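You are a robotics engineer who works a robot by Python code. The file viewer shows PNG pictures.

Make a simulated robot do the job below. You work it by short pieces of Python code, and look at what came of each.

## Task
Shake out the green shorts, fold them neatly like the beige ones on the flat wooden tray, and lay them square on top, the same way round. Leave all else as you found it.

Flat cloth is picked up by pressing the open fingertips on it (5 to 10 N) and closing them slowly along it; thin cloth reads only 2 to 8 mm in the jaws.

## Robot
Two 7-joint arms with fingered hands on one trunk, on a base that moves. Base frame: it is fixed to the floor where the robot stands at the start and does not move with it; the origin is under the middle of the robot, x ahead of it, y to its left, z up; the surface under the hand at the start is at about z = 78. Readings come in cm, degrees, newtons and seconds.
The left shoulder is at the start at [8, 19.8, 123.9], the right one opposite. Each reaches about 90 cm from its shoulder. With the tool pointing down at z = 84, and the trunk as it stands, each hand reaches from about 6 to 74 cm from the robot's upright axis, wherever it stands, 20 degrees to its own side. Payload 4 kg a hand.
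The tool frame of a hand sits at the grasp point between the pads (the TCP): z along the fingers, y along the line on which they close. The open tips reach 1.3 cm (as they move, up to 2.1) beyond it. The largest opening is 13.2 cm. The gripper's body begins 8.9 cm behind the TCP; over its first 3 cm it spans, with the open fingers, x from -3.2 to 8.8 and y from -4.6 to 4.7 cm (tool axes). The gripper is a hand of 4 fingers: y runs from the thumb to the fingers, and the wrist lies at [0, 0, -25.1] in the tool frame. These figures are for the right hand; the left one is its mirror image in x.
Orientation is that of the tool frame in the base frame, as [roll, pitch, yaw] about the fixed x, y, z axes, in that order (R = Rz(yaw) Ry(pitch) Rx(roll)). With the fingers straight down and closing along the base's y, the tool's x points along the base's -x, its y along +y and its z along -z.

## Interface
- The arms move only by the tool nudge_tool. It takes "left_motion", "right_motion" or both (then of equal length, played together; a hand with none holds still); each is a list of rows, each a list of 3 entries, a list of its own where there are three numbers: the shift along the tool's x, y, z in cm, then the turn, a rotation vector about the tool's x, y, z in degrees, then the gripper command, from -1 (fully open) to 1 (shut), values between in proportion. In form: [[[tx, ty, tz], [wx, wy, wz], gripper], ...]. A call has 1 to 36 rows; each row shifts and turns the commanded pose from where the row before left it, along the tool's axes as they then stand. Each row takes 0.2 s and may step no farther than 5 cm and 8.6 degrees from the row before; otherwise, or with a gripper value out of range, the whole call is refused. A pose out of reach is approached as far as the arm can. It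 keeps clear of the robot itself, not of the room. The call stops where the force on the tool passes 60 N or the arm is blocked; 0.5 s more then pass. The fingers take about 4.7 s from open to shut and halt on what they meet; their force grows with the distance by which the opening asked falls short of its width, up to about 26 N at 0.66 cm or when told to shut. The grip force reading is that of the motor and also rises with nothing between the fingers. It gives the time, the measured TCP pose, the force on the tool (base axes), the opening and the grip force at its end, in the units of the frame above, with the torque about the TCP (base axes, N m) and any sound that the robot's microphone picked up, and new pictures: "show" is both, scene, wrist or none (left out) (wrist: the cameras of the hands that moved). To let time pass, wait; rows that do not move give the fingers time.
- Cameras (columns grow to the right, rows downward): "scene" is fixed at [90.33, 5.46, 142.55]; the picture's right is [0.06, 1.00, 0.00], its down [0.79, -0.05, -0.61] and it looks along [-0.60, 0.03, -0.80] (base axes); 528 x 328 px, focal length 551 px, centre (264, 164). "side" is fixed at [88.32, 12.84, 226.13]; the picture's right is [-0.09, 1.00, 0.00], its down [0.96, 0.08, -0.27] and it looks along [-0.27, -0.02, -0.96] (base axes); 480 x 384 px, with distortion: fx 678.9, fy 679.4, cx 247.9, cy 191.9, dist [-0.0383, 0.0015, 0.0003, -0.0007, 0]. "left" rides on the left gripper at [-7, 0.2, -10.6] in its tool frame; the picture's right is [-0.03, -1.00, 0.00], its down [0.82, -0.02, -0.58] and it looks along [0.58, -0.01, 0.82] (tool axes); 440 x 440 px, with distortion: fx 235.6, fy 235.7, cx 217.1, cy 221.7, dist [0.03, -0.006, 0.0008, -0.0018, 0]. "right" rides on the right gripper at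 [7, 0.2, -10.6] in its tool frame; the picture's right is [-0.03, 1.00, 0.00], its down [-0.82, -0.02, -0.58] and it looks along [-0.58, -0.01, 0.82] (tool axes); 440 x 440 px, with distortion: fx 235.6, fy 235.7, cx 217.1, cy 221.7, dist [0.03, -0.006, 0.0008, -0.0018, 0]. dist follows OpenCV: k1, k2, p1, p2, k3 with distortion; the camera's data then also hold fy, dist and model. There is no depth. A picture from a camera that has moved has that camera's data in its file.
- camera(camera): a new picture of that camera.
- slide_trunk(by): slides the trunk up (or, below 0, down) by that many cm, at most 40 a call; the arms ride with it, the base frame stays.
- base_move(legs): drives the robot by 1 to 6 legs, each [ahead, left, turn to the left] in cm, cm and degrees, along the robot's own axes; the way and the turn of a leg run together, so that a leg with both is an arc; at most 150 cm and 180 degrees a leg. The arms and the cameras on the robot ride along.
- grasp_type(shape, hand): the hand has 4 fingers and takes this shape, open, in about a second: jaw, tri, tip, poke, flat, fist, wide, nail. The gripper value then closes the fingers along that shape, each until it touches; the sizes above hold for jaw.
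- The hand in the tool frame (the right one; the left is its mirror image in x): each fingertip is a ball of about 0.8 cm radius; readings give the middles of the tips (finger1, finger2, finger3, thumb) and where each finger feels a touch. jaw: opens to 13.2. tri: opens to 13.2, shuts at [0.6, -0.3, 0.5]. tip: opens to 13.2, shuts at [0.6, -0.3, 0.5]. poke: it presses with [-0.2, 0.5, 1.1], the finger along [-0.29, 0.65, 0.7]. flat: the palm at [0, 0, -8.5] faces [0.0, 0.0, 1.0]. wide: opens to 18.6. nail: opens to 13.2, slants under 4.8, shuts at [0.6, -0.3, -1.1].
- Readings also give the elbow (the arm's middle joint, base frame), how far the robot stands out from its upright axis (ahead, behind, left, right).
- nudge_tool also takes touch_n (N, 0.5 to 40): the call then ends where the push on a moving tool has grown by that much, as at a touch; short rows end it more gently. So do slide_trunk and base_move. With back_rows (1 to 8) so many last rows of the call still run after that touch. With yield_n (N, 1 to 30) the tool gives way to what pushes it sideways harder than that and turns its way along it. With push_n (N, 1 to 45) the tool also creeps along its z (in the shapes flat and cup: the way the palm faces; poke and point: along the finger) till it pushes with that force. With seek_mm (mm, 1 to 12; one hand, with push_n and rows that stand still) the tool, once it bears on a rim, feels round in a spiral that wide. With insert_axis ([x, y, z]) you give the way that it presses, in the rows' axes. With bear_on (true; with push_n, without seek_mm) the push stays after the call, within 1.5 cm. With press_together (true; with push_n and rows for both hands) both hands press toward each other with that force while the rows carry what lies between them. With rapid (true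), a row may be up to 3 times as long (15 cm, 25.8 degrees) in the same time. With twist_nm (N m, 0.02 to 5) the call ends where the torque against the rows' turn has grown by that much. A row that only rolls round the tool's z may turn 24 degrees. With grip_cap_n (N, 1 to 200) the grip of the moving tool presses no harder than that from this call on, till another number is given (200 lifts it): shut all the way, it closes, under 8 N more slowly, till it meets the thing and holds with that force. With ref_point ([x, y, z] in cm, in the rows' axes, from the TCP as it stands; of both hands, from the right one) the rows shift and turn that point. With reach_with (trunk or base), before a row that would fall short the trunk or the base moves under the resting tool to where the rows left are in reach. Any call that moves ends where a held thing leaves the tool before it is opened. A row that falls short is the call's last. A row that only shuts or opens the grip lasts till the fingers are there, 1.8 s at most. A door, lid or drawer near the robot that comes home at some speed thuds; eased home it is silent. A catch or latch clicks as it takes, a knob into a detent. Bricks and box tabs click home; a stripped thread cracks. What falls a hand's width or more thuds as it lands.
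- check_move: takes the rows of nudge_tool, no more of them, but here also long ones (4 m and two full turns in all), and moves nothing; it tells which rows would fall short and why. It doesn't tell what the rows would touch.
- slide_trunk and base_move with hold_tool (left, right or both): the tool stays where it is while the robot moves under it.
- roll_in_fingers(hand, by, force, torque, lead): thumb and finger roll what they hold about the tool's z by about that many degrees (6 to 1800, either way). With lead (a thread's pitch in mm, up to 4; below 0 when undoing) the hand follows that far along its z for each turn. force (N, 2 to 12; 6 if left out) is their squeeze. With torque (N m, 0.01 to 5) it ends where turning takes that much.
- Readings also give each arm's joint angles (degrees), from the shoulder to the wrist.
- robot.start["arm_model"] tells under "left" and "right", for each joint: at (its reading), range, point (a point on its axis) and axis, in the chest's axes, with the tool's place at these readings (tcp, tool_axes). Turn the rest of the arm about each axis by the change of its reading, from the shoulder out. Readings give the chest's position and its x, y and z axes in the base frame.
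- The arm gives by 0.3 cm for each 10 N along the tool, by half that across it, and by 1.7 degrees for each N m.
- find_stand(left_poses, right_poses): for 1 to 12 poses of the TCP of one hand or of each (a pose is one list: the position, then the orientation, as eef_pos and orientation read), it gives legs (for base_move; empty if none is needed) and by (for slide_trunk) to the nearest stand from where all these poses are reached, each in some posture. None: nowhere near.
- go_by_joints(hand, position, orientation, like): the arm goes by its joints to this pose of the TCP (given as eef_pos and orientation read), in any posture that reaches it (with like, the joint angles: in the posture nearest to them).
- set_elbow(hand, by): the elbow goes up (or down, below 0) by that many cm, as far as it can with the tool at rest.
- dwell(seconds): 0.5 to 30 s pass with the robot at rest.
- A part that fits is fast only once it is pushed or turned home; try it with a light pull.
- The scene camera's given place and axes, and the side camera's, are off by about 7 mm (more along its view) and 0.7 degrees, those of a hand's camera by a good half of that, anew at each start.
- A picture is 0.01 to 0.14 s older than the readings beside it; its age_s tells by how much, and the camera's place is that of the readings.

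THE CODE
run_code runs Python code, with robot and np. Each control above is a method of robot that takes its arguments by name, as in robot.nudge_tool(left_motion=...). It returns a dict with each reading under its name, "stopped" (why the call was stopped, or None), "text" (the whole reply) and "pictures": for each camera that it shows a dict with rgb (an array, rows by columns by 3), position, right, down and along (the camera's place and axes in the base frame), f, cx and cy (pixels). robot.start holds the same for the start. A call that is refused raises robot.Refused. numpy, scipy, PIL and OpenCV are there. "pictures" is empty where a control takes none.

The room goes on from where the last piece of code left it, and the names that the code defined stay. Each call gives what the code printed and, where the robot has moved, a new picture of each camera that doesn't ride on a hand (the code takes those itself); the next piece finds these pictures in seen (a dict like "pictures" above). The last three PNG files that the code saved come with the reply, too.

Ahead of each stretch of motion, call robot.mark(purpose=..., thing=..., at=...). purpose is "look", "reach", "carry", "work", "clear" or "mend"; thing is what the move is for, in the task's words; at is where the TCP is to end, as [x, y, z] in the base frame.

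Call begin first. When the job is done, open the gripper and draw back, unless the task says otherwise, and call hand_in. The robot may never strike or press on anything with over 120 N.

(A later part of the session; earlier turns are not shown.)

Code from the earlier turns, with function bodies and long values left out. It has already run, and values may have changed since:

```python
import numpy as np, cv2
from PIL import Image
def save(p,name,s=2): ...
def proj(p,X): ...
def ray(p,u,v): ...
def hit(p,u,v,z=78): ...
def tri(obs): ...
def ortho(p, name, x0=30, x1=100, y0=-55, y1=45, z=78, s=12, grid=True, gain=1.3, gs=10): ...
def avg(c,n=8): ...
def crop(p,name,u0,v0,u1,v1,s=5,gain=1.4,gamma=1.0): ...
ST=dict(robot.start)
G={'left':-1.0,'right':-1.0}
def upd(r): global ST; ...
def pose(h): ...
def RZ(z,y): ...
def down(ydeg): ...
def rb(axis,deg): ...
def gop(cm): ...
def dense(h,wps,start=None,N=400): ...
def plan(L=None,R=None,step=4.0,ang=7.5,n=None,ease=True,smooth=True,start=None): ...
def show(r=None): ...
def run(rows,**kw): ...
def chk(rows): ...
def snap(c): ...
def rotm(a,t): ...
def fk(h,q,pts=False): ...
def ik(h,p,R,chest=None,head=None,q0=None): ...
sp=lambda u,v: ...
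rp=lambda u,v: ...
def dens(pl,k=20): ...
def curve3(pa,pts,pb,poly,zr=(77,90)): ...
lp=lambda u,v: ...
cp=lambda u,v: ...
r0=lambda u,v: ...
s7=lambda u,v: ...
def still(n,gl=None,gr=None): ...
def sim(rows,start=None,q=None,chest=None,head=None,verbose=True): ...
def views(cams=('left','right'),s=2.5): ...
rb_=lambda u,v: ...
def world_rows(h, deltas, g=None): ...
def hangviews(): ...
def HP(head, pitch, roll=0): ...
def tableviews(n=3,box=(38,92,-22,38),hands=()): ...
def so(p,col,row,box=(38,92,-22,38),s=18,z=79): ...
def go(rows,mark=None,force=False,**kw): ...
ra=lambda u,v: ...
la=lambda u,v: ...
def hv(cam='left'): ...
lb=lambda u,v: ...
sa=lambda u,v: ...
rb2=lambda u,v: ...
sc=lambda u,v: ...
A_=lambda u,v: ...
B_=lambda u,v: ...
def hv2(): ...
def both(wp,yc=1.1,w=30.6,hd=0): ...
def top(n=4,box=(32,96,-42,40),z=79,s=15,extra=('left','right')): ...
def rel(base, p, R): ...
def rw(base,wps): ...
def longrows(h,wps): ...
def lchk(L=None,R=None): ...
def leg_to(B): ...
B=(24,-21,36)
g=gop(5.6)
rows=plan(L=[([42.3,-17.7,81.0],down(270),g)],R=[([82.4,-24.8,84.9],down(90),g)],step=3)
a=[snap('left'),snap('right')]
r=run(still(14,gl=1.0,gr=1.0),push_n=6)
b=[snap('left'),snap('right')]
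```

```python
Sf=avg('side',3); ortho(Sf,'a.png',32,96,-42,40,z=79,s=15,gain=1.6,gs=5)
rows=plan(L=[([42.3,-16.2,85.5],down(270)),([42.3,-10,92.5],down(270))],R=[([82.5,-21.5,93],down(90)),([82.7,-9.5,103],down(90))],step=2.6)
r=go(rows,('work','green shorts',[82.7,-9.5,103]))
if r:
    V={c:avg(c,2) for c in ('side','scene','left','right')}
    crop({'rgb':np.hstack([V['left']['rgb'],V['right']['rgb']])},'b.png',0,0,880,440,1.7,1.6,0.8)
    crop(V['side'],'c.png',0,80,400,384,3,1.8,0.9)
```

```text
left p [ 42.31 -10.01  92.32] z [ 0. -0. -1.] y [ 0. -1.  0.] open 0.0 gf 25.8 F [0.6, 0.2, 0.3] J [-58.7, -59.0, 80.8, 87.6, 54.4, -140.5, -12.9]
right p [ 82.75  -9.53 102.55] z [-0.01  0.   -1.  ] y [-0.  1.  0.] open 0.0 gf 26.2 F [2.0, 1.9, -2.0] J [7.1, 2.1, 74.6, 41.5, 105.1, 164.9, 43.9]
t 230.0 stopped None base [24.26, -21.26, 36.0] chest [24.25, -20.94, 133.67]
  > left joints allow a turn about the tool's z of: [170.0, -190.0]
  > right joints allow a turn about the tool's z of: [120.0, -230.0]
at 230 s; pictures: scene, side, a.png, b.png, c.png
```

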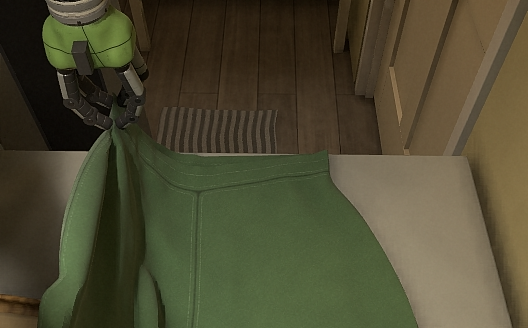

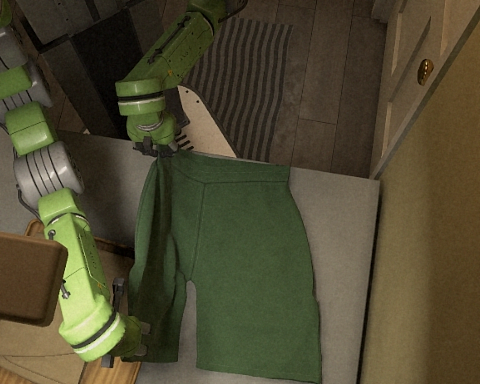

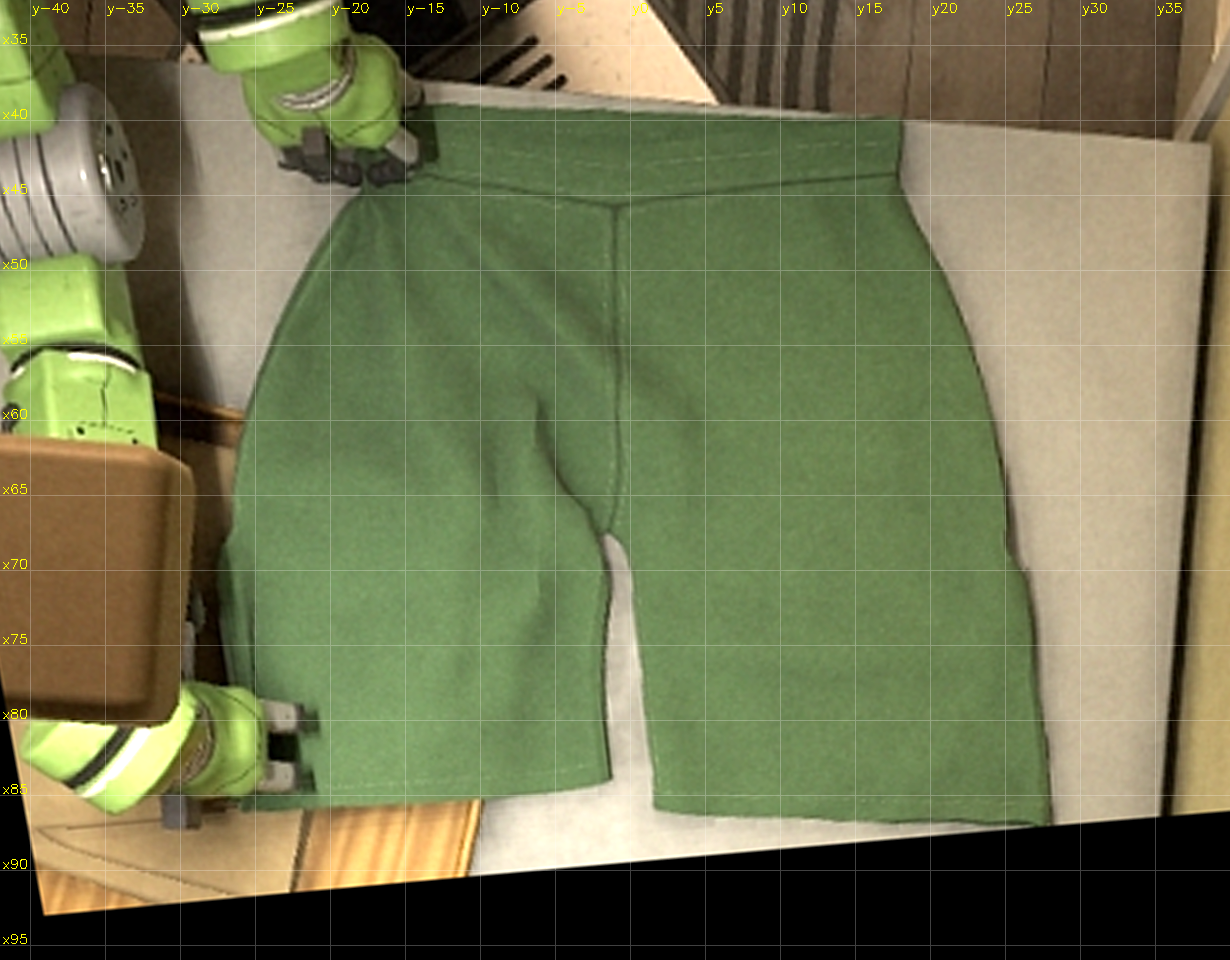

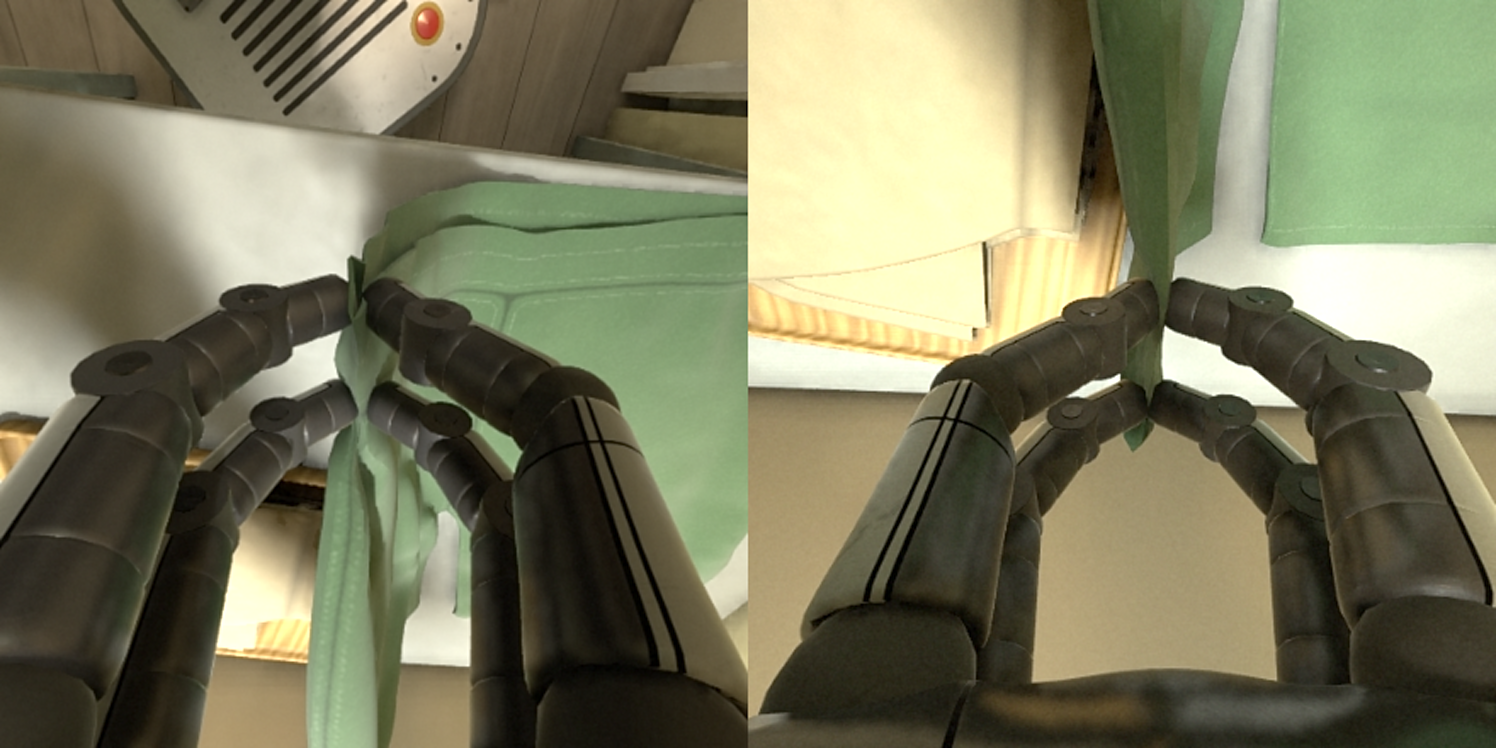

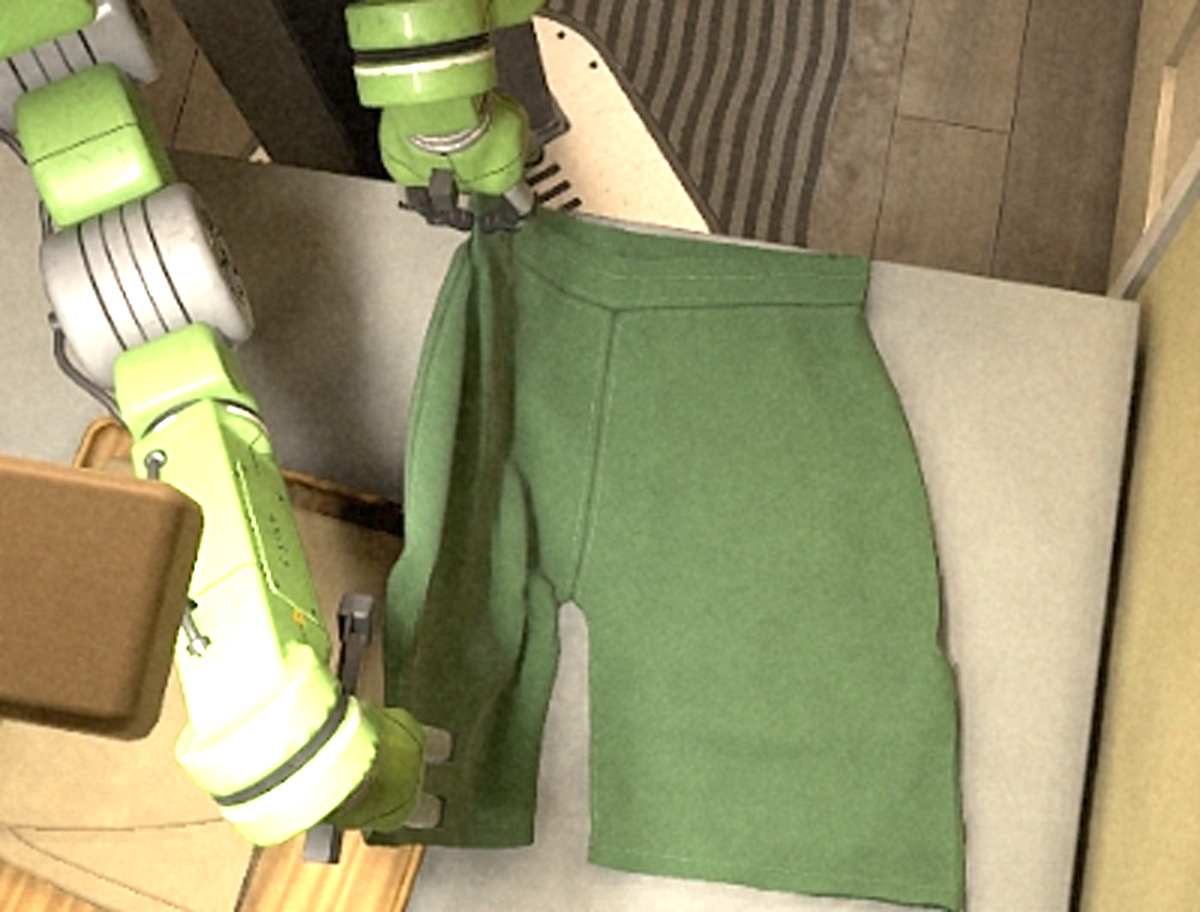

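```python
b=ST['robot x, y, heading']
robot.mark(purpose='work',thing='green shorts',at=[82.7,10.5,102.5])
r=upd(robot.base_move(legs=[leg_to((b[0],b[1]+20,b[2]))])); show(r)
V={c:avg(c,2) for c in ('side','scene','left','right')}
crop({'rgb':np.hstack([V['left']['rgb'],V['right']['rgb']])},'b.png',0,0,880,440,1.7,1.6,0.8)
crop(V['side'],'c.png',0,80,400,384,3,1.8,0.9)
crop(V['scene'],'a.png',0,0,528,328,2.4,1.8,0.9)
```

```text
left p [42.7  10.24 92.29] z [ 0.   -0.01 -1.  ] y [ 0.   -1.    0.01] open 0.0 gf 25.8 F [1.4, -0.2, 0.7] J [-58.7, -59.0, 80.8, 87.6, 54.4, -140.5, -12.9]
right p [ 83.1   10.65 102.55] z [-0.  0. -1.] y [-0.  1.  0.] open 0.0 gf 26.4 F [2.8, 2.1, -1.2] J [7.1, 1.8, 74.9, 41.5, 105.1, 165.0, 43.8]
t 232.4 stopped None base [24.56, -1.14, 36.0] chest [24.64, -0.61, 133.66]
at 234 s; pictures: scene, side, b.png, c.png, a.png
```

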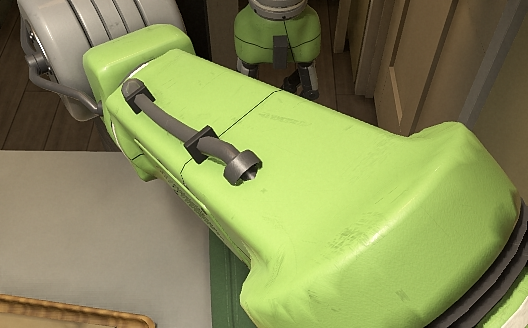

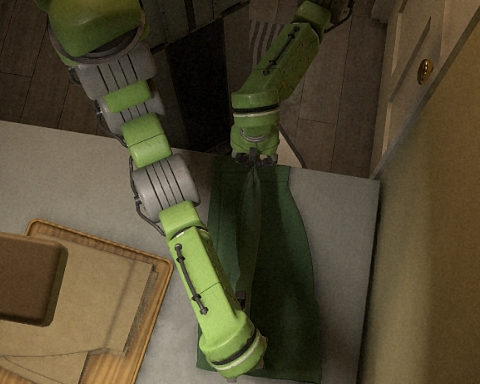

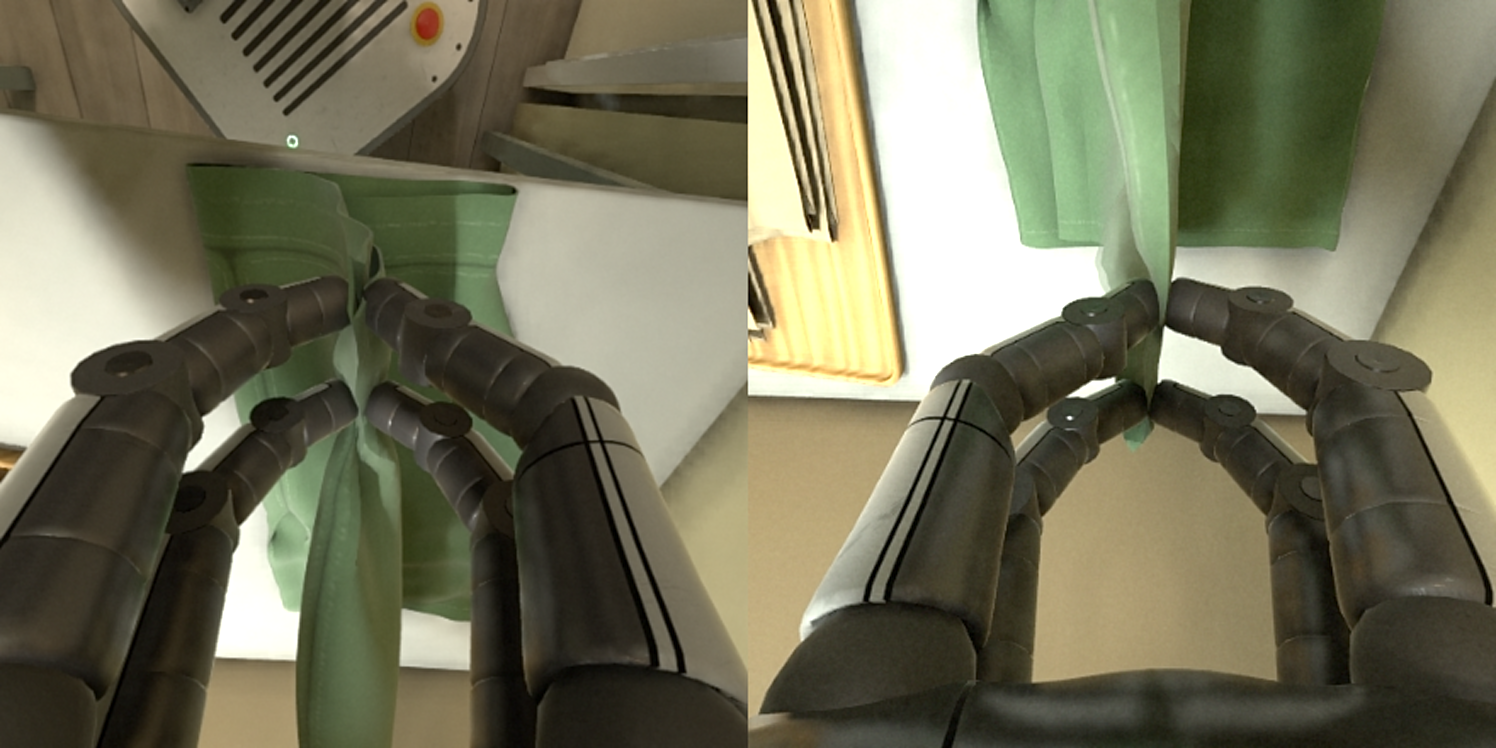

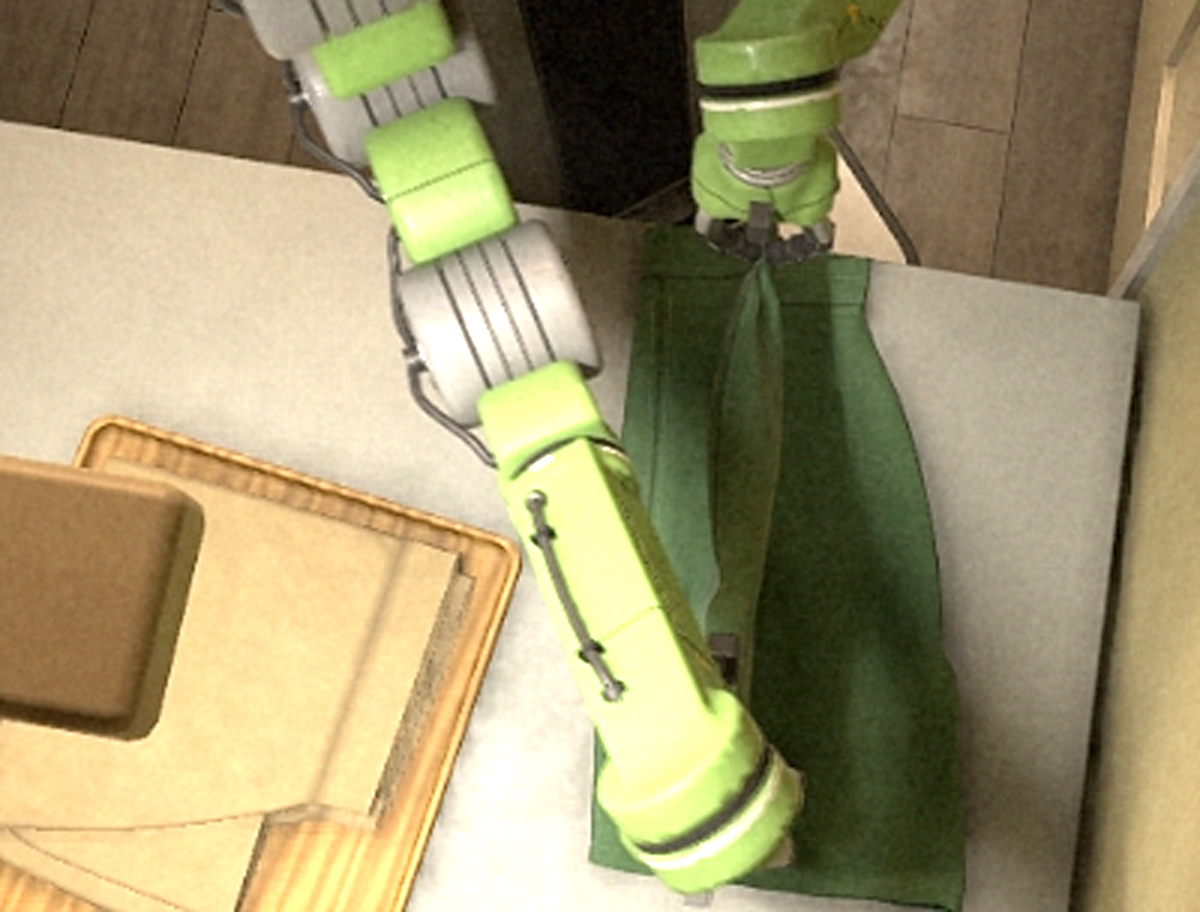

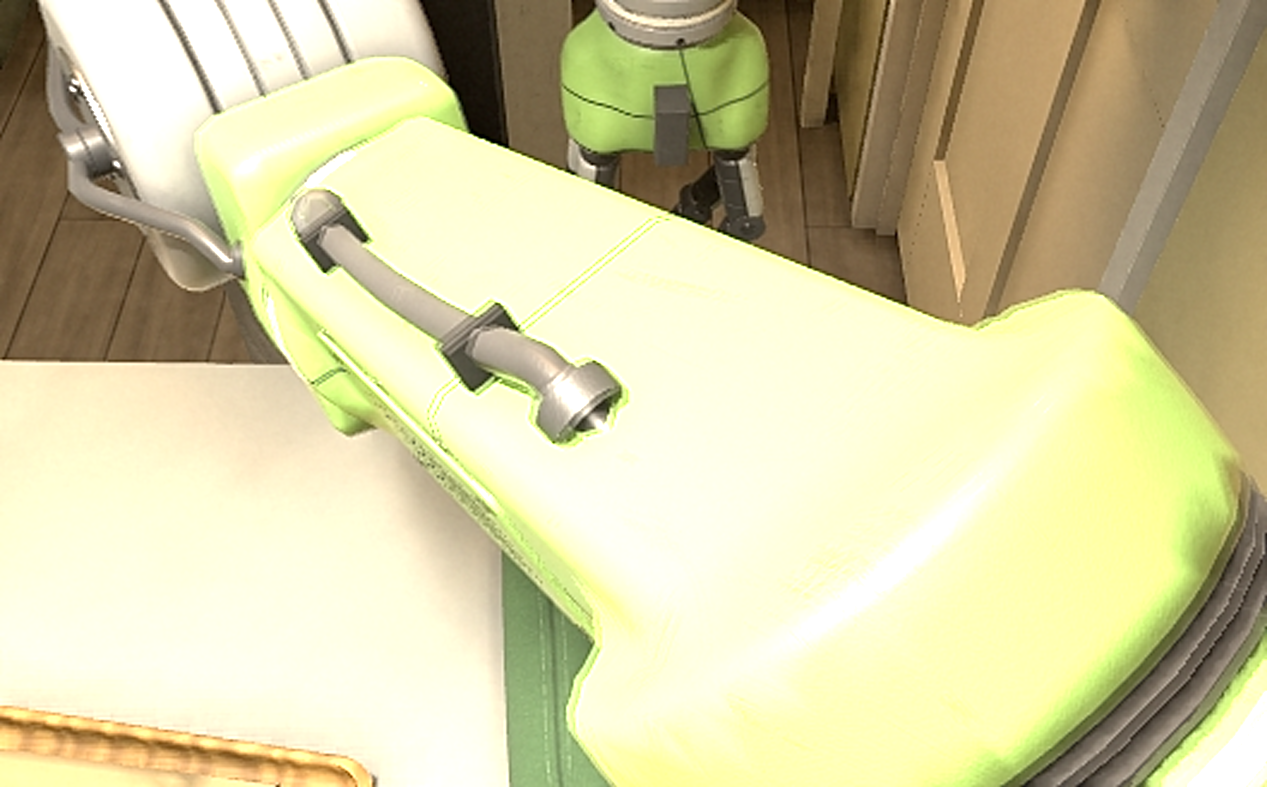

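```python
lean=lambda d,R: rb([1,0,0],-d)*R
L=[([43,13.6,87.5],lean(20,down(270))),([43.2,15.4,81.8],lean(35,down(270)))]
R=[([83.1,20,93.5],lean(4,down(90))),([83.2,25.0,81.6],lean(6,down(90)))]
rows=plan(L=L,R=R,step=2.4,ang=6)
sim(rows)
r=go(rows,('work','green shorts',[83.2,25,81.6]))
if r:
    V={c:avg(c,2) for c in ('side','scene','left','right')}
    crop({'rgb':np.hstack([V['left']['rgb'],V['right']['rgb']])},'b.png',0,0,880,440,1.7,1.6,0.8)
    ortho(V['side'],'a.png',32,96,-15,40,z=79,s=16,gain=2.0,gs=5)
```

```text
left end q [ -14.  -45.   57.   78.   79. -128.  -63.] bad []
right end q [ -8.  44.   5.  35. 142. 107. 101.] bad []
left p [43.15 15.27 81.85] z [-0.   -0.57 -0.82] y [-0.   -0.82  0.57] open 0.0 gf 25.4 F [0.5, 0.6, -0.2] J [-13.9, -46.8, 60.4, 76.2, 78.4, -128.1, -63.0]
right p [83.08 24.91 81.63] z [ 0.  -0.1 -1. ] y [ 0.   1.  -0.1] open 0.0 gf 25.8 F [1.4, 1.3, -0.6] J [-8.3, 40.0, 12.7, 32.1, 141.5, 107.5, 100.3]
t 237.2 stopped None base [24.56, -1.16, 36.0] chest [24.62, -0.75, 133.27]
  > left joints allow a turn about the tool's z of: [120.0, -250.0]
  > right joints allow a turn about the tool's z of: [70.0, -280.0]
at 237 s; pictures: scene, side, b.png, a.png
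```

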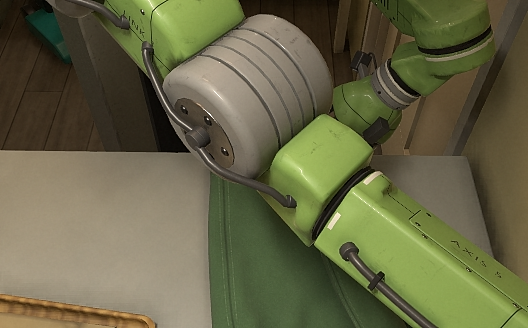

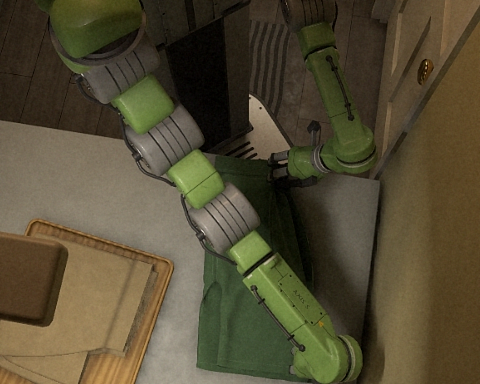

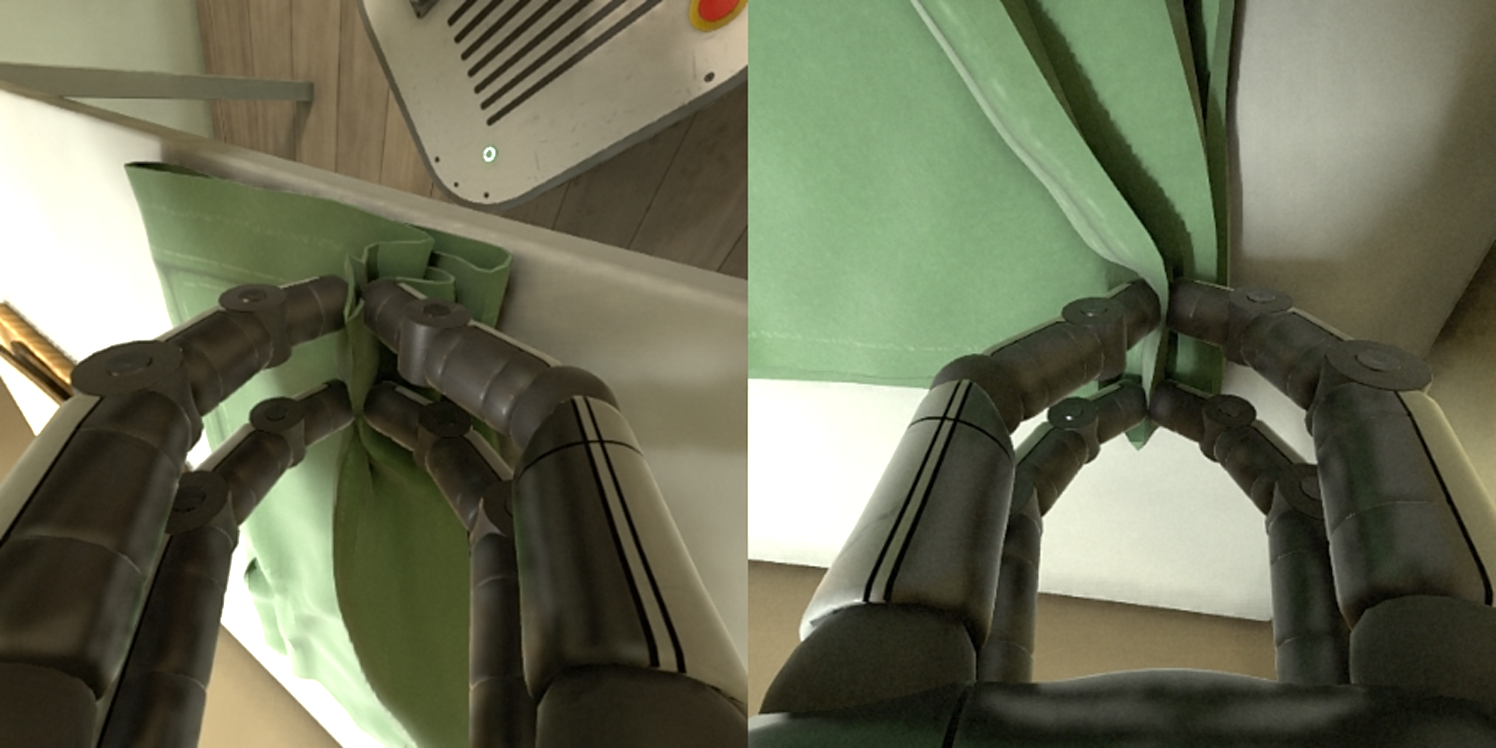

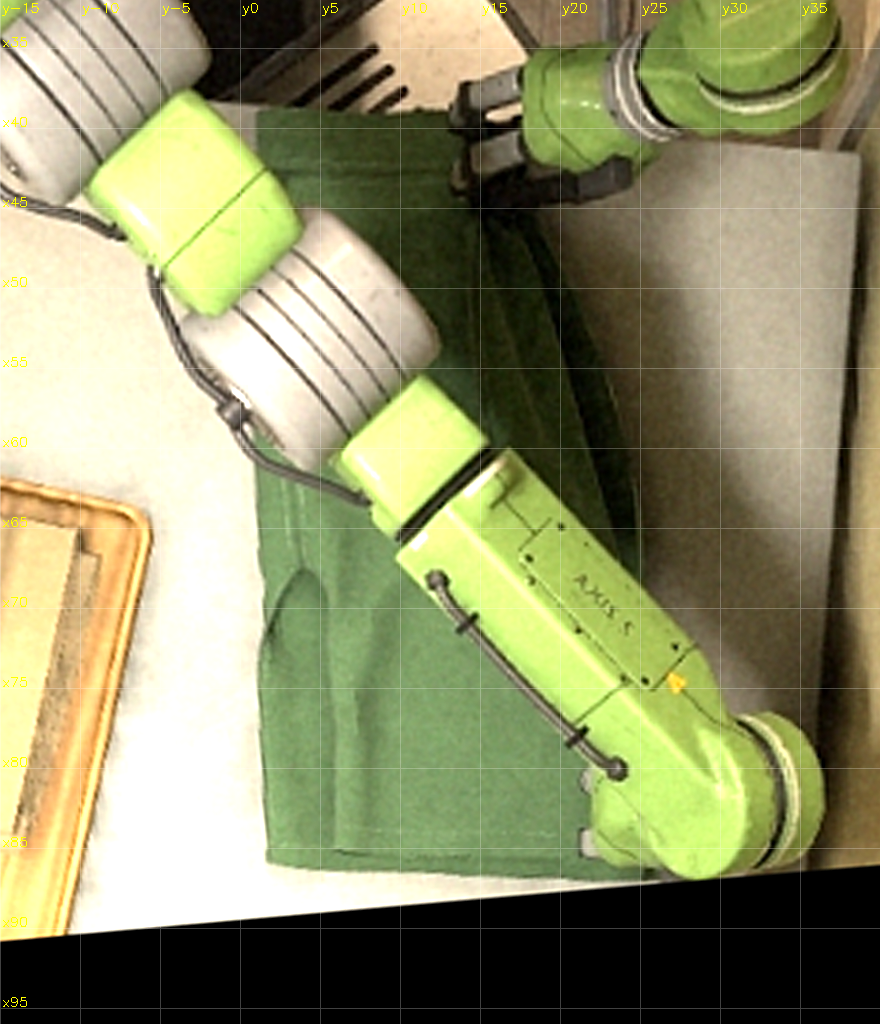

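```python
print(pose('left'),pose('right'))
```

```text
(array([43.15, 15.27, 81.85]), Rotation.from_matrix(array([[ 9.99996954e-01, -4.37093946e-04, -2.42925540e-03],
                            [-1.74532571e-03, -8.21149697e-01, -5.70710197e-01],
                            [-1.74532837e-03,  5.70712698e-01, -8.21147958e-01]]))) (array([83.08, 24.91, 81.63]), Rotation.from_matrix(array([[-9.99993908e-01,  3.46690625e-04,  3.47339213e-03],
                            [-1.22487740e-16,  9.95055570e-01, -9.93197497e-02],
                            [-3.49065142e-03, -9.93191447e-02, -9.95049508e-01]])))
at 237 s; pictures: none, as the robot has not moved
```

```python
V=top(4)
crop(V['scene'],'c.png',0,0,528,328,2.5,1.3)
print(ST)
```

```text
[61.4, 6.3, 113.1], 'trunk travel left (down, up)': [-74.6, 9.4], 'robot x, y, heading': [24.56, -1.16, 36.0], 'stands out': [70.0, 28.0, 29.0, 28.0], 'chest position': [24.62, -0.75, 133.27], 'chest axes': [[0.8078, 0.5894, -0.0019], [-0.5894, 0.8078, -0.0001], [0.0015, 0.0012, 1.0]], 'pictures': {'scene': {'position': array([ 90.33,   5.46, 142.55]), 'right': array([0.0574, 0.9983, 0.    ]), 'down': array([ 0.7949, -0.0457, -0.6051]), 'along': array([-0.6041,  0.0348, -0.7962]), 'f': 550.8, 'cx': 264.0, 'cy': 164.0, 'age_s': 0.107, 'rgb': array([[[ 25,  21,   8],
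        [ 32,  27,  14],
        [ 32,  27,  14],
        ...,
        [ 81,  70,  50],
        [ 81,  70,  52],
        [ 80,  70,  49]],

       [[ 34,  29,  16],
        [ 33,  28,  15],
        [ 33,  27,  15],
        ...,
        [ 81,  69,  51],
        [ 79,  68,  49],
        [ 80,  69,  51]],

       [[ 34,  29,  16],
        [ 34,  30,  17],
        [ 34,  29,  16],
        ...,
        [ 80,  70,  50],
        [ 79,  69,  50],
        [ 78,  68,  50]],

       ...,

       [[185, 151, 100],
        [183, 150,  99],
        [183, 150,  99],
        ...,
        [103,  89,  58],
        [105,  91,  59],
        [102,  89,  58]],

       [[181, 147,  97],
        [182, 149,  99],
        [183, 150, 100],
        ...,
        [106,  93,  61],
        [109,  95,  63],
        [107,  93,  62]],

       [[178, 147,  97],
        [179, 146,  96],
        [181, 147,  98],
        ...,
        [101,  87,  56],
        [104,  90,  59],
        [104,  91,  60]]], shape=(328, 528, 3), dtype=uint8)}, 'right': {'position': array([ 31.31,  -6.29, 100.6 ]), 'right': array([0.0244, 0.9997, 0.    ]), 'down': array([ 0.8184, -0.02  ,  0.5744]), 'along': array([ 0.5742, -0.014 , -0.8186]), 'f': 235.6, 'cx': 217.1, 'cy': 221.7, 'fy': 235.7, 'dist': array([ 0.03  , -0.006 ,  0.0008, -0.0018,  0.    ]), 'model': 'radial', 'age_s': 0.045, 'rgb': array([[[51, 44, 30],
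        [50, 43, 30],
        [48, 42, 29],
        ...,
        [50, 48, 35],
        [50, 47, 34],
        [50, 48, 35]],

       [[49, 41, 28],
        [51, 44, 30],
        [50, 43, 30],
        ...,
        [53, 50, 37],
        [53, 51, 36],
        [54, 51, 36]],

       [[48, 41, 26],
        [48, 40, 26],
        [50, 43, 30],
        ...,
        [53, 49, 36],
        [53, 50, 36],
        [53, 50, 34]],

       ...,

       [[29, 28, 22],
        [27, 27, 22],
        [26, 25, 19],
        ...,
        [ 8,  6,  2],
        [ 7,  6,  3],
        [ 9,  8,  6]],

       [[26, 25, 19],
        [27, 26, 21],
        [24, 22, 17],
        ...,
        [ 9,  7,  3],
        [ 7,  6,  3],
        [ 9,  8,  7]],

       [[20, 19, 15],
        [22, 21, 16],
        [21, 20, 14],
        ...,
        [ 9,  7,  5],
        [ 7,  6,  4],
        [ 9,  8,  6]]], shape=(440, 440, 3), dtype=uint8)}, 'left': {'position': array([ 46.56,  23.57, 100.7 ]), 'right': array([ 2.690e-02, -9.996e-01, -7.000e-04]), 'down': array([-0.816 , -0.0224,  0.5776]), 'along': array([-0.5774, -0.0149, -0.8163]), 'f': 235.6, 'cx': 217.1, 'cy': 221.7, 'fy': 235.7, 'dist': array([ 0.03  , -0.006 ,  0.0008, -0.0018,  0.    ]), 'model': 'radial', 'age_s': 0.027, 'rgb': array([[[111, 108,  90],
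        [113, 111,  93],
        [113, 111,  93],
        ...,
        [147, 143, 123],
        [147, 143, 123],
        [149, 145, 125]],

       [[112, 109,  91],
        [113, 110,  92],
        [113, 109,  92],
        ...,
        [148, 143, 124],
        [149, 144, 124],
        [149, 145, 125]],

       [[112, 109,  92],
        [113, 110,  93],
        [113, 109,  92],
        ...,
        [148, 144, 125],
        [148, 144, 124],
        [149, 145, 126]],

       ...,

       [[ 23,  21,  14],
        [ 22,  21,  13],
        [ 23,  21,  13],
        ...,
        [ 37,  36,  29],
        [ 37,  35,  29],
        [ 38,  37,  31]],

       [[ 23,  22,  14],
        [ 21,  20,  11],
        [ 21,  19,  11],
        ...,
        [ 36,  35,  29],
        [ 37,  36,  30],
        [ 38,  37,  31]],

       [[ 22,  21,  14],
        [ 21,  20,  11],
        [ 20,  18,  11],
        ...,
        [ 37,  35,  29],
        [ 37,  36,  30],
        [ 38,  36,  30]]], shape=(440, 440, 3), dtype=uint8)}, 'side': {'position': array([ 88.32,  12.84, 226.13]), 'right': array([-0.0866,  0.9962,  0.    ]), 'down': array([ 0.9587,  0.0833, -0.2721]), 'along': array([-0.2711, -0.0236, -0.9623]), 'f': 678.9, 'cx': 247.9, 'cy': 191.9, 'fy': 679.4, 'dist': array([-0.0383,  0.0015,  0.0003, -0.0007,  0.    ]), 'model': 'radial', 'age_s': 0.067, 'rgb': array([[[ 41,  40,  28],
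        [ 39,  40,  29],
        [ 41,  40,  28],
        ...,
        [120,  95,  65],
        [122,  97,  66],
        [122,  97,  67]],

       [[ 38,  37,  26],
        [ 35,  34,  21],
        [ 37,  34,  23],
        ...,
        [121,  94,  65],
        [122,  95,  66],
        [121,  96,  65]],

       [[ 37,  34,  24],
        [ 32,  29,  18],
        [ 34,  30,  18],
        ...,
        [121,  96,  66],
        [124, 100,  70],
        [127, 102,  72]],

       ...,

       [[141,  99,  52],
        [137,  97,  49],
        [145, 107,  56],
        ...,
        [ 73,  53,  26],
        [ 73,  55,  26],
        [ 77,  56,  29]],

       [[139,  95,  52],
        [141, 102,  54],
        [155, 117,  67],
        ...,
        [ 74,  55,  27],
        [ 77,  58,  27],
        [ 78,  58,  28]],

       [[128,  94,  46],
        [141, 104,  56],
        [159, 118,  69],
        ...,
        [ 74,  54,  27],
        [ 78,  60,  31],
        [ 75,  55,  26]]], shape=(384, 480, 3), dtype=uint8)}}, 'arm_model': {'left': {'at': [6.41, -45.83, 95.16, 68.82, 74.14, -163.92, 157.86], 'range': [[-107.0, 107.0], [-66.0, 124.0], [-26.0, 95.0], [2.0, 147.0], [-164.0, 164.0], [-164.0, 164.0], [-172.0, 172.0]], 'point': [[7.85, 19.71, 10.03], [7.86, 19.72, 0.03], [-4.1, 18.38, -11.69], [10.9, 20.06, -19.88], [21.14, 21.21, -18.44], [39.31, 23.25, -8.63], [39.33, 23.27, -15.63]], 'axis': [[-0.0012, -0.0003, 1.0], [0.1117, -0.9937, -0.0002], [0.1117, -0.9937, -0.0002], [0.1117, -0.9937, -0.0002], [-0.8757, -0.0983, -0.4728], [-0.8029, -0.3284, 0.4975], [-0.0026, -0.0018, 1.0]], 'slides': [False, False, False, False, False, False, False], 'tcp': [39.38, 23.3, -33.76], 'tool_axes': [[-1.0, -0.0015, -0.0026], [-0.0015, 1.0, 0.0018], [0.0026, 0.0018, -1.0]]}, 'right': {'at': [-23.76, -41.54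, 94.24, 65.25, 105.9, 163.9, 39.55], 'range': [[-107.0, 107.0], [-66.0, 124.0], [-26.0, 95.0], [2.0, 147.0], [-164.0, 164.0], [-164.0, 164.0], [-172.0, 172.0]], 'point': [[7.85, -19.79, 10.02], [7.86, -19.79, 0.02], [-2.32, -24.27, -12.57], [11.91, -18.01, -19.86], [21.35, -13.85, -18.45], [38.11, -6.47, -8.7], [38.11, -6.46, -15.7]], 'axis': [[0.0012, 0.0003, -1.0], [0.403, -0.9152, 0.0002], [0.403, -0.9152, 0.0002], [0.403, -0.9152, 0.0002], [0.8079, 0.3558, 0.4698], [0.6666, 0.5526, -0.5003], [-0.0011, 0.0012, -1.0]], 'slides': [False, False, False, False, False, False, False], 'tcp': [38.09, -6.44, -33.84], 'tool_axes': [[-1.0, -0.0009, 0.0011], [-0.0009, 1.0, 0.0012], [-0.0011, 0.0012, -1.0]]}}, "left joints allow a turn about the tool's z of": [120.0, -250.0], "right joints allow a turn about the tool's z of": [70.0, -280.0], 'left_mean force': [-0.1, 0.83, 5.87], 'right_mean force': [2.41, 0.72, 6.19], 'left hand out of reach, approached as far as the arm can': 'row 9 (row 9: joint 7 at its end (1 is at the shoulder); short by 0.6 cm and 0.0 degrees)', 'stopped in row 7 (left hand)': "the force on the tool changed by as much as was asked; the commanded pose now lies on the row's line, as far along as the tool got", 'stopped in row 7 (right hand)': "the force on the tool changed by as much as was asked; the commanded pose now lies on the row's line, as far along as the tool got", 'stopped in row 6 (left hand)': "the force on the tool changed by as much as was asked; the commanded pose now lies on the row's line, as far along as the tool got"}
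at 237 s; pictures: a.png, b.png, c.png
```

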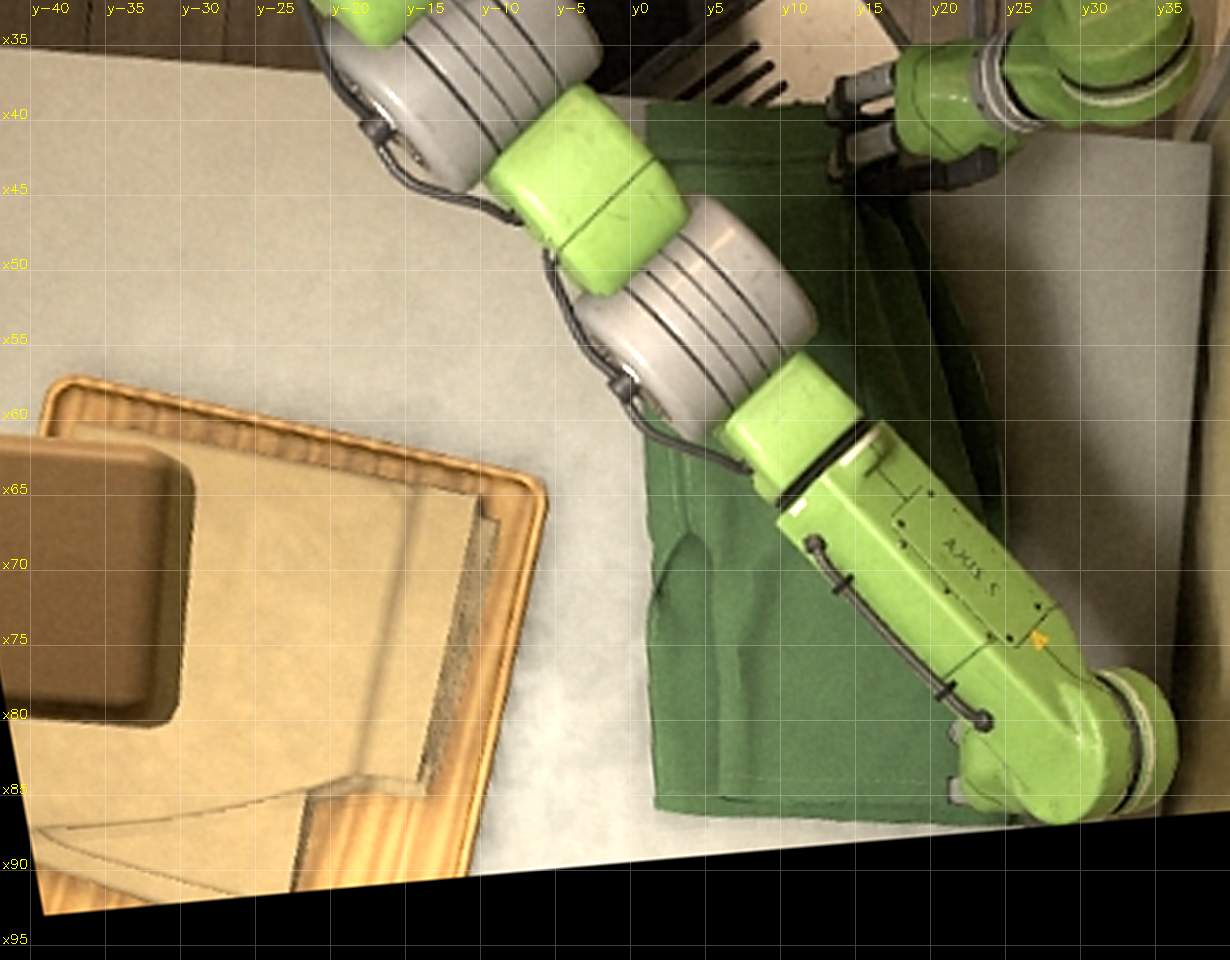

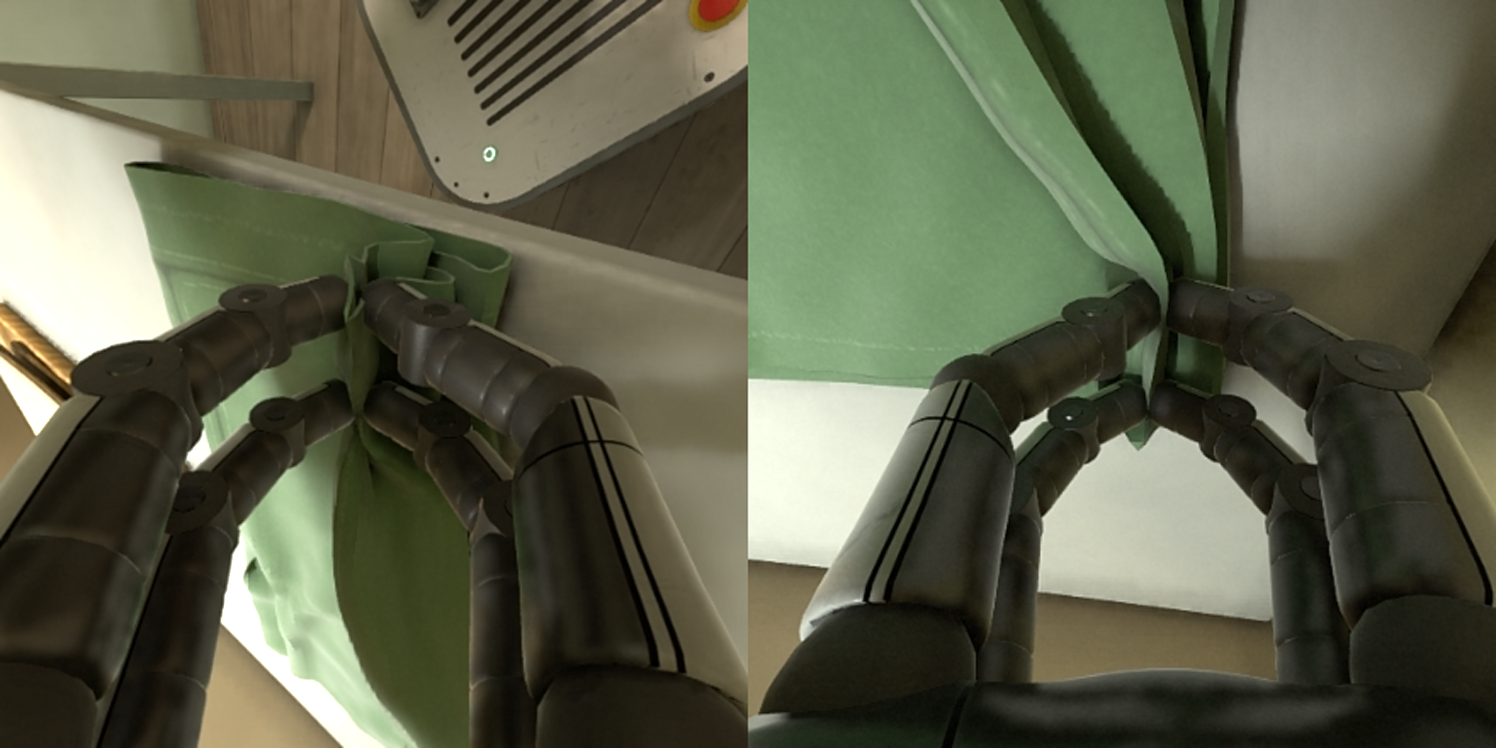

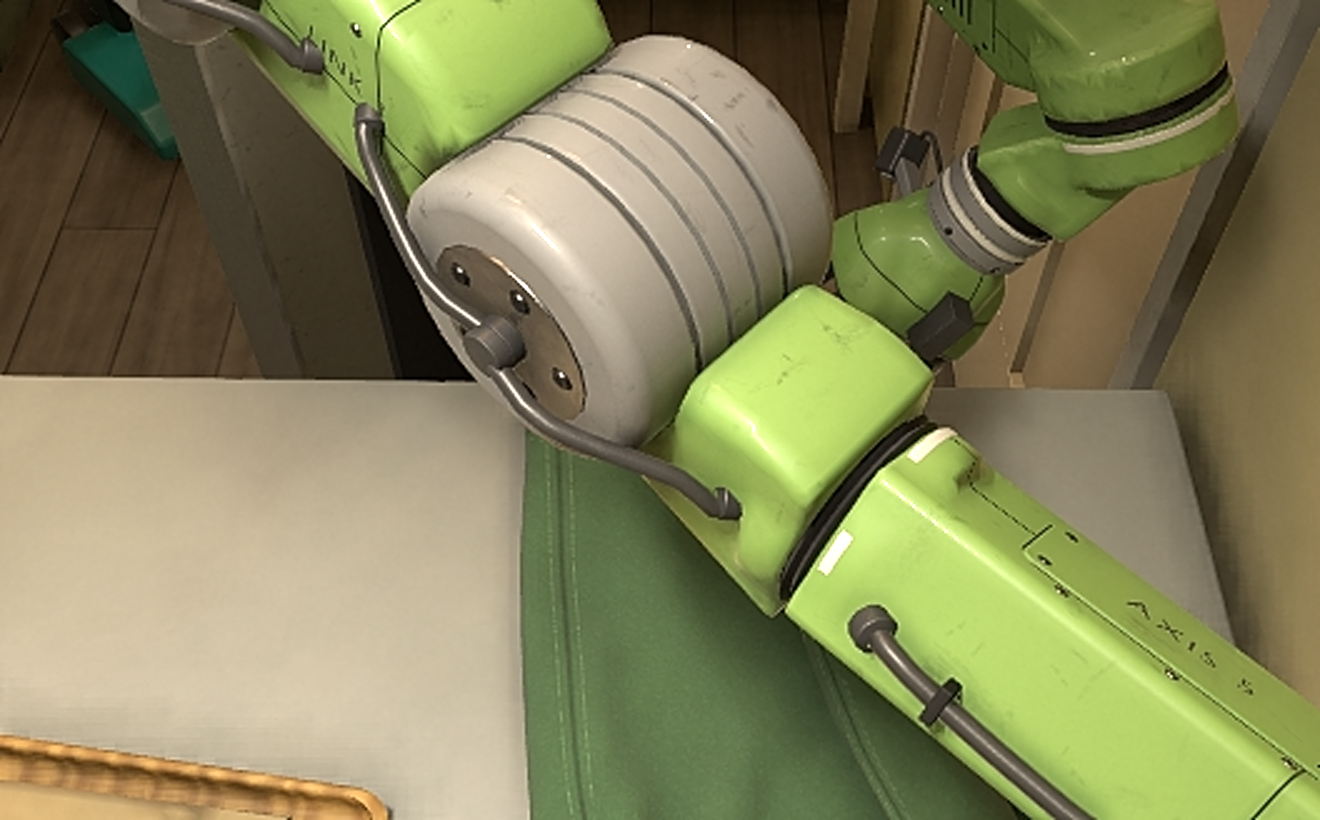

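```python
pL,RL=pose('left'); pR,RR=pose('right')
def ex(x,y,h,R): return np.array([x,y,78.1+h])-0.5*R.apply([0,0,1])
RL0=down(270); RR0=down(90)
pit=lambda d,R: rb([0,1,0],-d)*R
Lw=[];Rw=[]
for (yl,hl,ll,pl),(yr,hr,lr,pr) in [((10,9.5,30,3),(17,12.5,6,10)),((3,16,22,7),(6,24,4,21)),((-2,15.5,15,10),(-2,25,0,25))]:
    A=pit(pl,lean(ll,RL0)); B=pit(pr,lean(lr,RR0))
    Lw.append((ex(43.15,yl,hl,A),A,1.0)); Rw.append((ex(83.0,yr,hr,B),B,1.0))
    print(Lw[-1][0].round(1),Rw[-1][0].round(1),np.linalg.norm(Lw[-1][0]-Rw[-1][0]).round(1),B.apply([0,0,1]).round(2))
rows=plan(L=Lw,R=Rw,step=2.5,ang=5)
chk(rows)
sim(rows)
crop(V['left'],'a.png',140,100,340,260,6,1.8,0.8)
crop(V['right'],'b.png',120,0,320,280,4,1.8,0.8)
```

```text
[43.1 10.2 88. ] [82.9 17.1 91.1] 40.5 [ 0.17 -0.1  -0.98]
[43.1  3.2 94.6] [ 82.8   6.  102.6] 40.6 [ 0.36 -0.07 -0.93]
[43.1 -1.9 94.1] [ 82.8  -2.  103.6] 40.8 [ 0.42  0.   -0.91]
17 rows: every row is in reach
left fingertips at the last pose, as now bent (base frame): [[41.4, -2.7, 93.5], [45.0, -2.6, 94.0], [45.0, -0.9, 93.7], [41.5, -1.1, 93.1]]
right fingertips at the last pose, as now bent (base frame): [[81.5, -0.5, 102.6], [84.8, -0.8, 104.1], [84.8, -2.1, 104.1], [81.4, -1.7, 102.5]]
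left end q [ -74.  -56.   76.   93.   46. -118.  -12.] bad []
right end q [ 17. -29.  72.  88. 120. 137.  53.] bad []
at 237 s; pictures: scene, side, a.png, b.png
```

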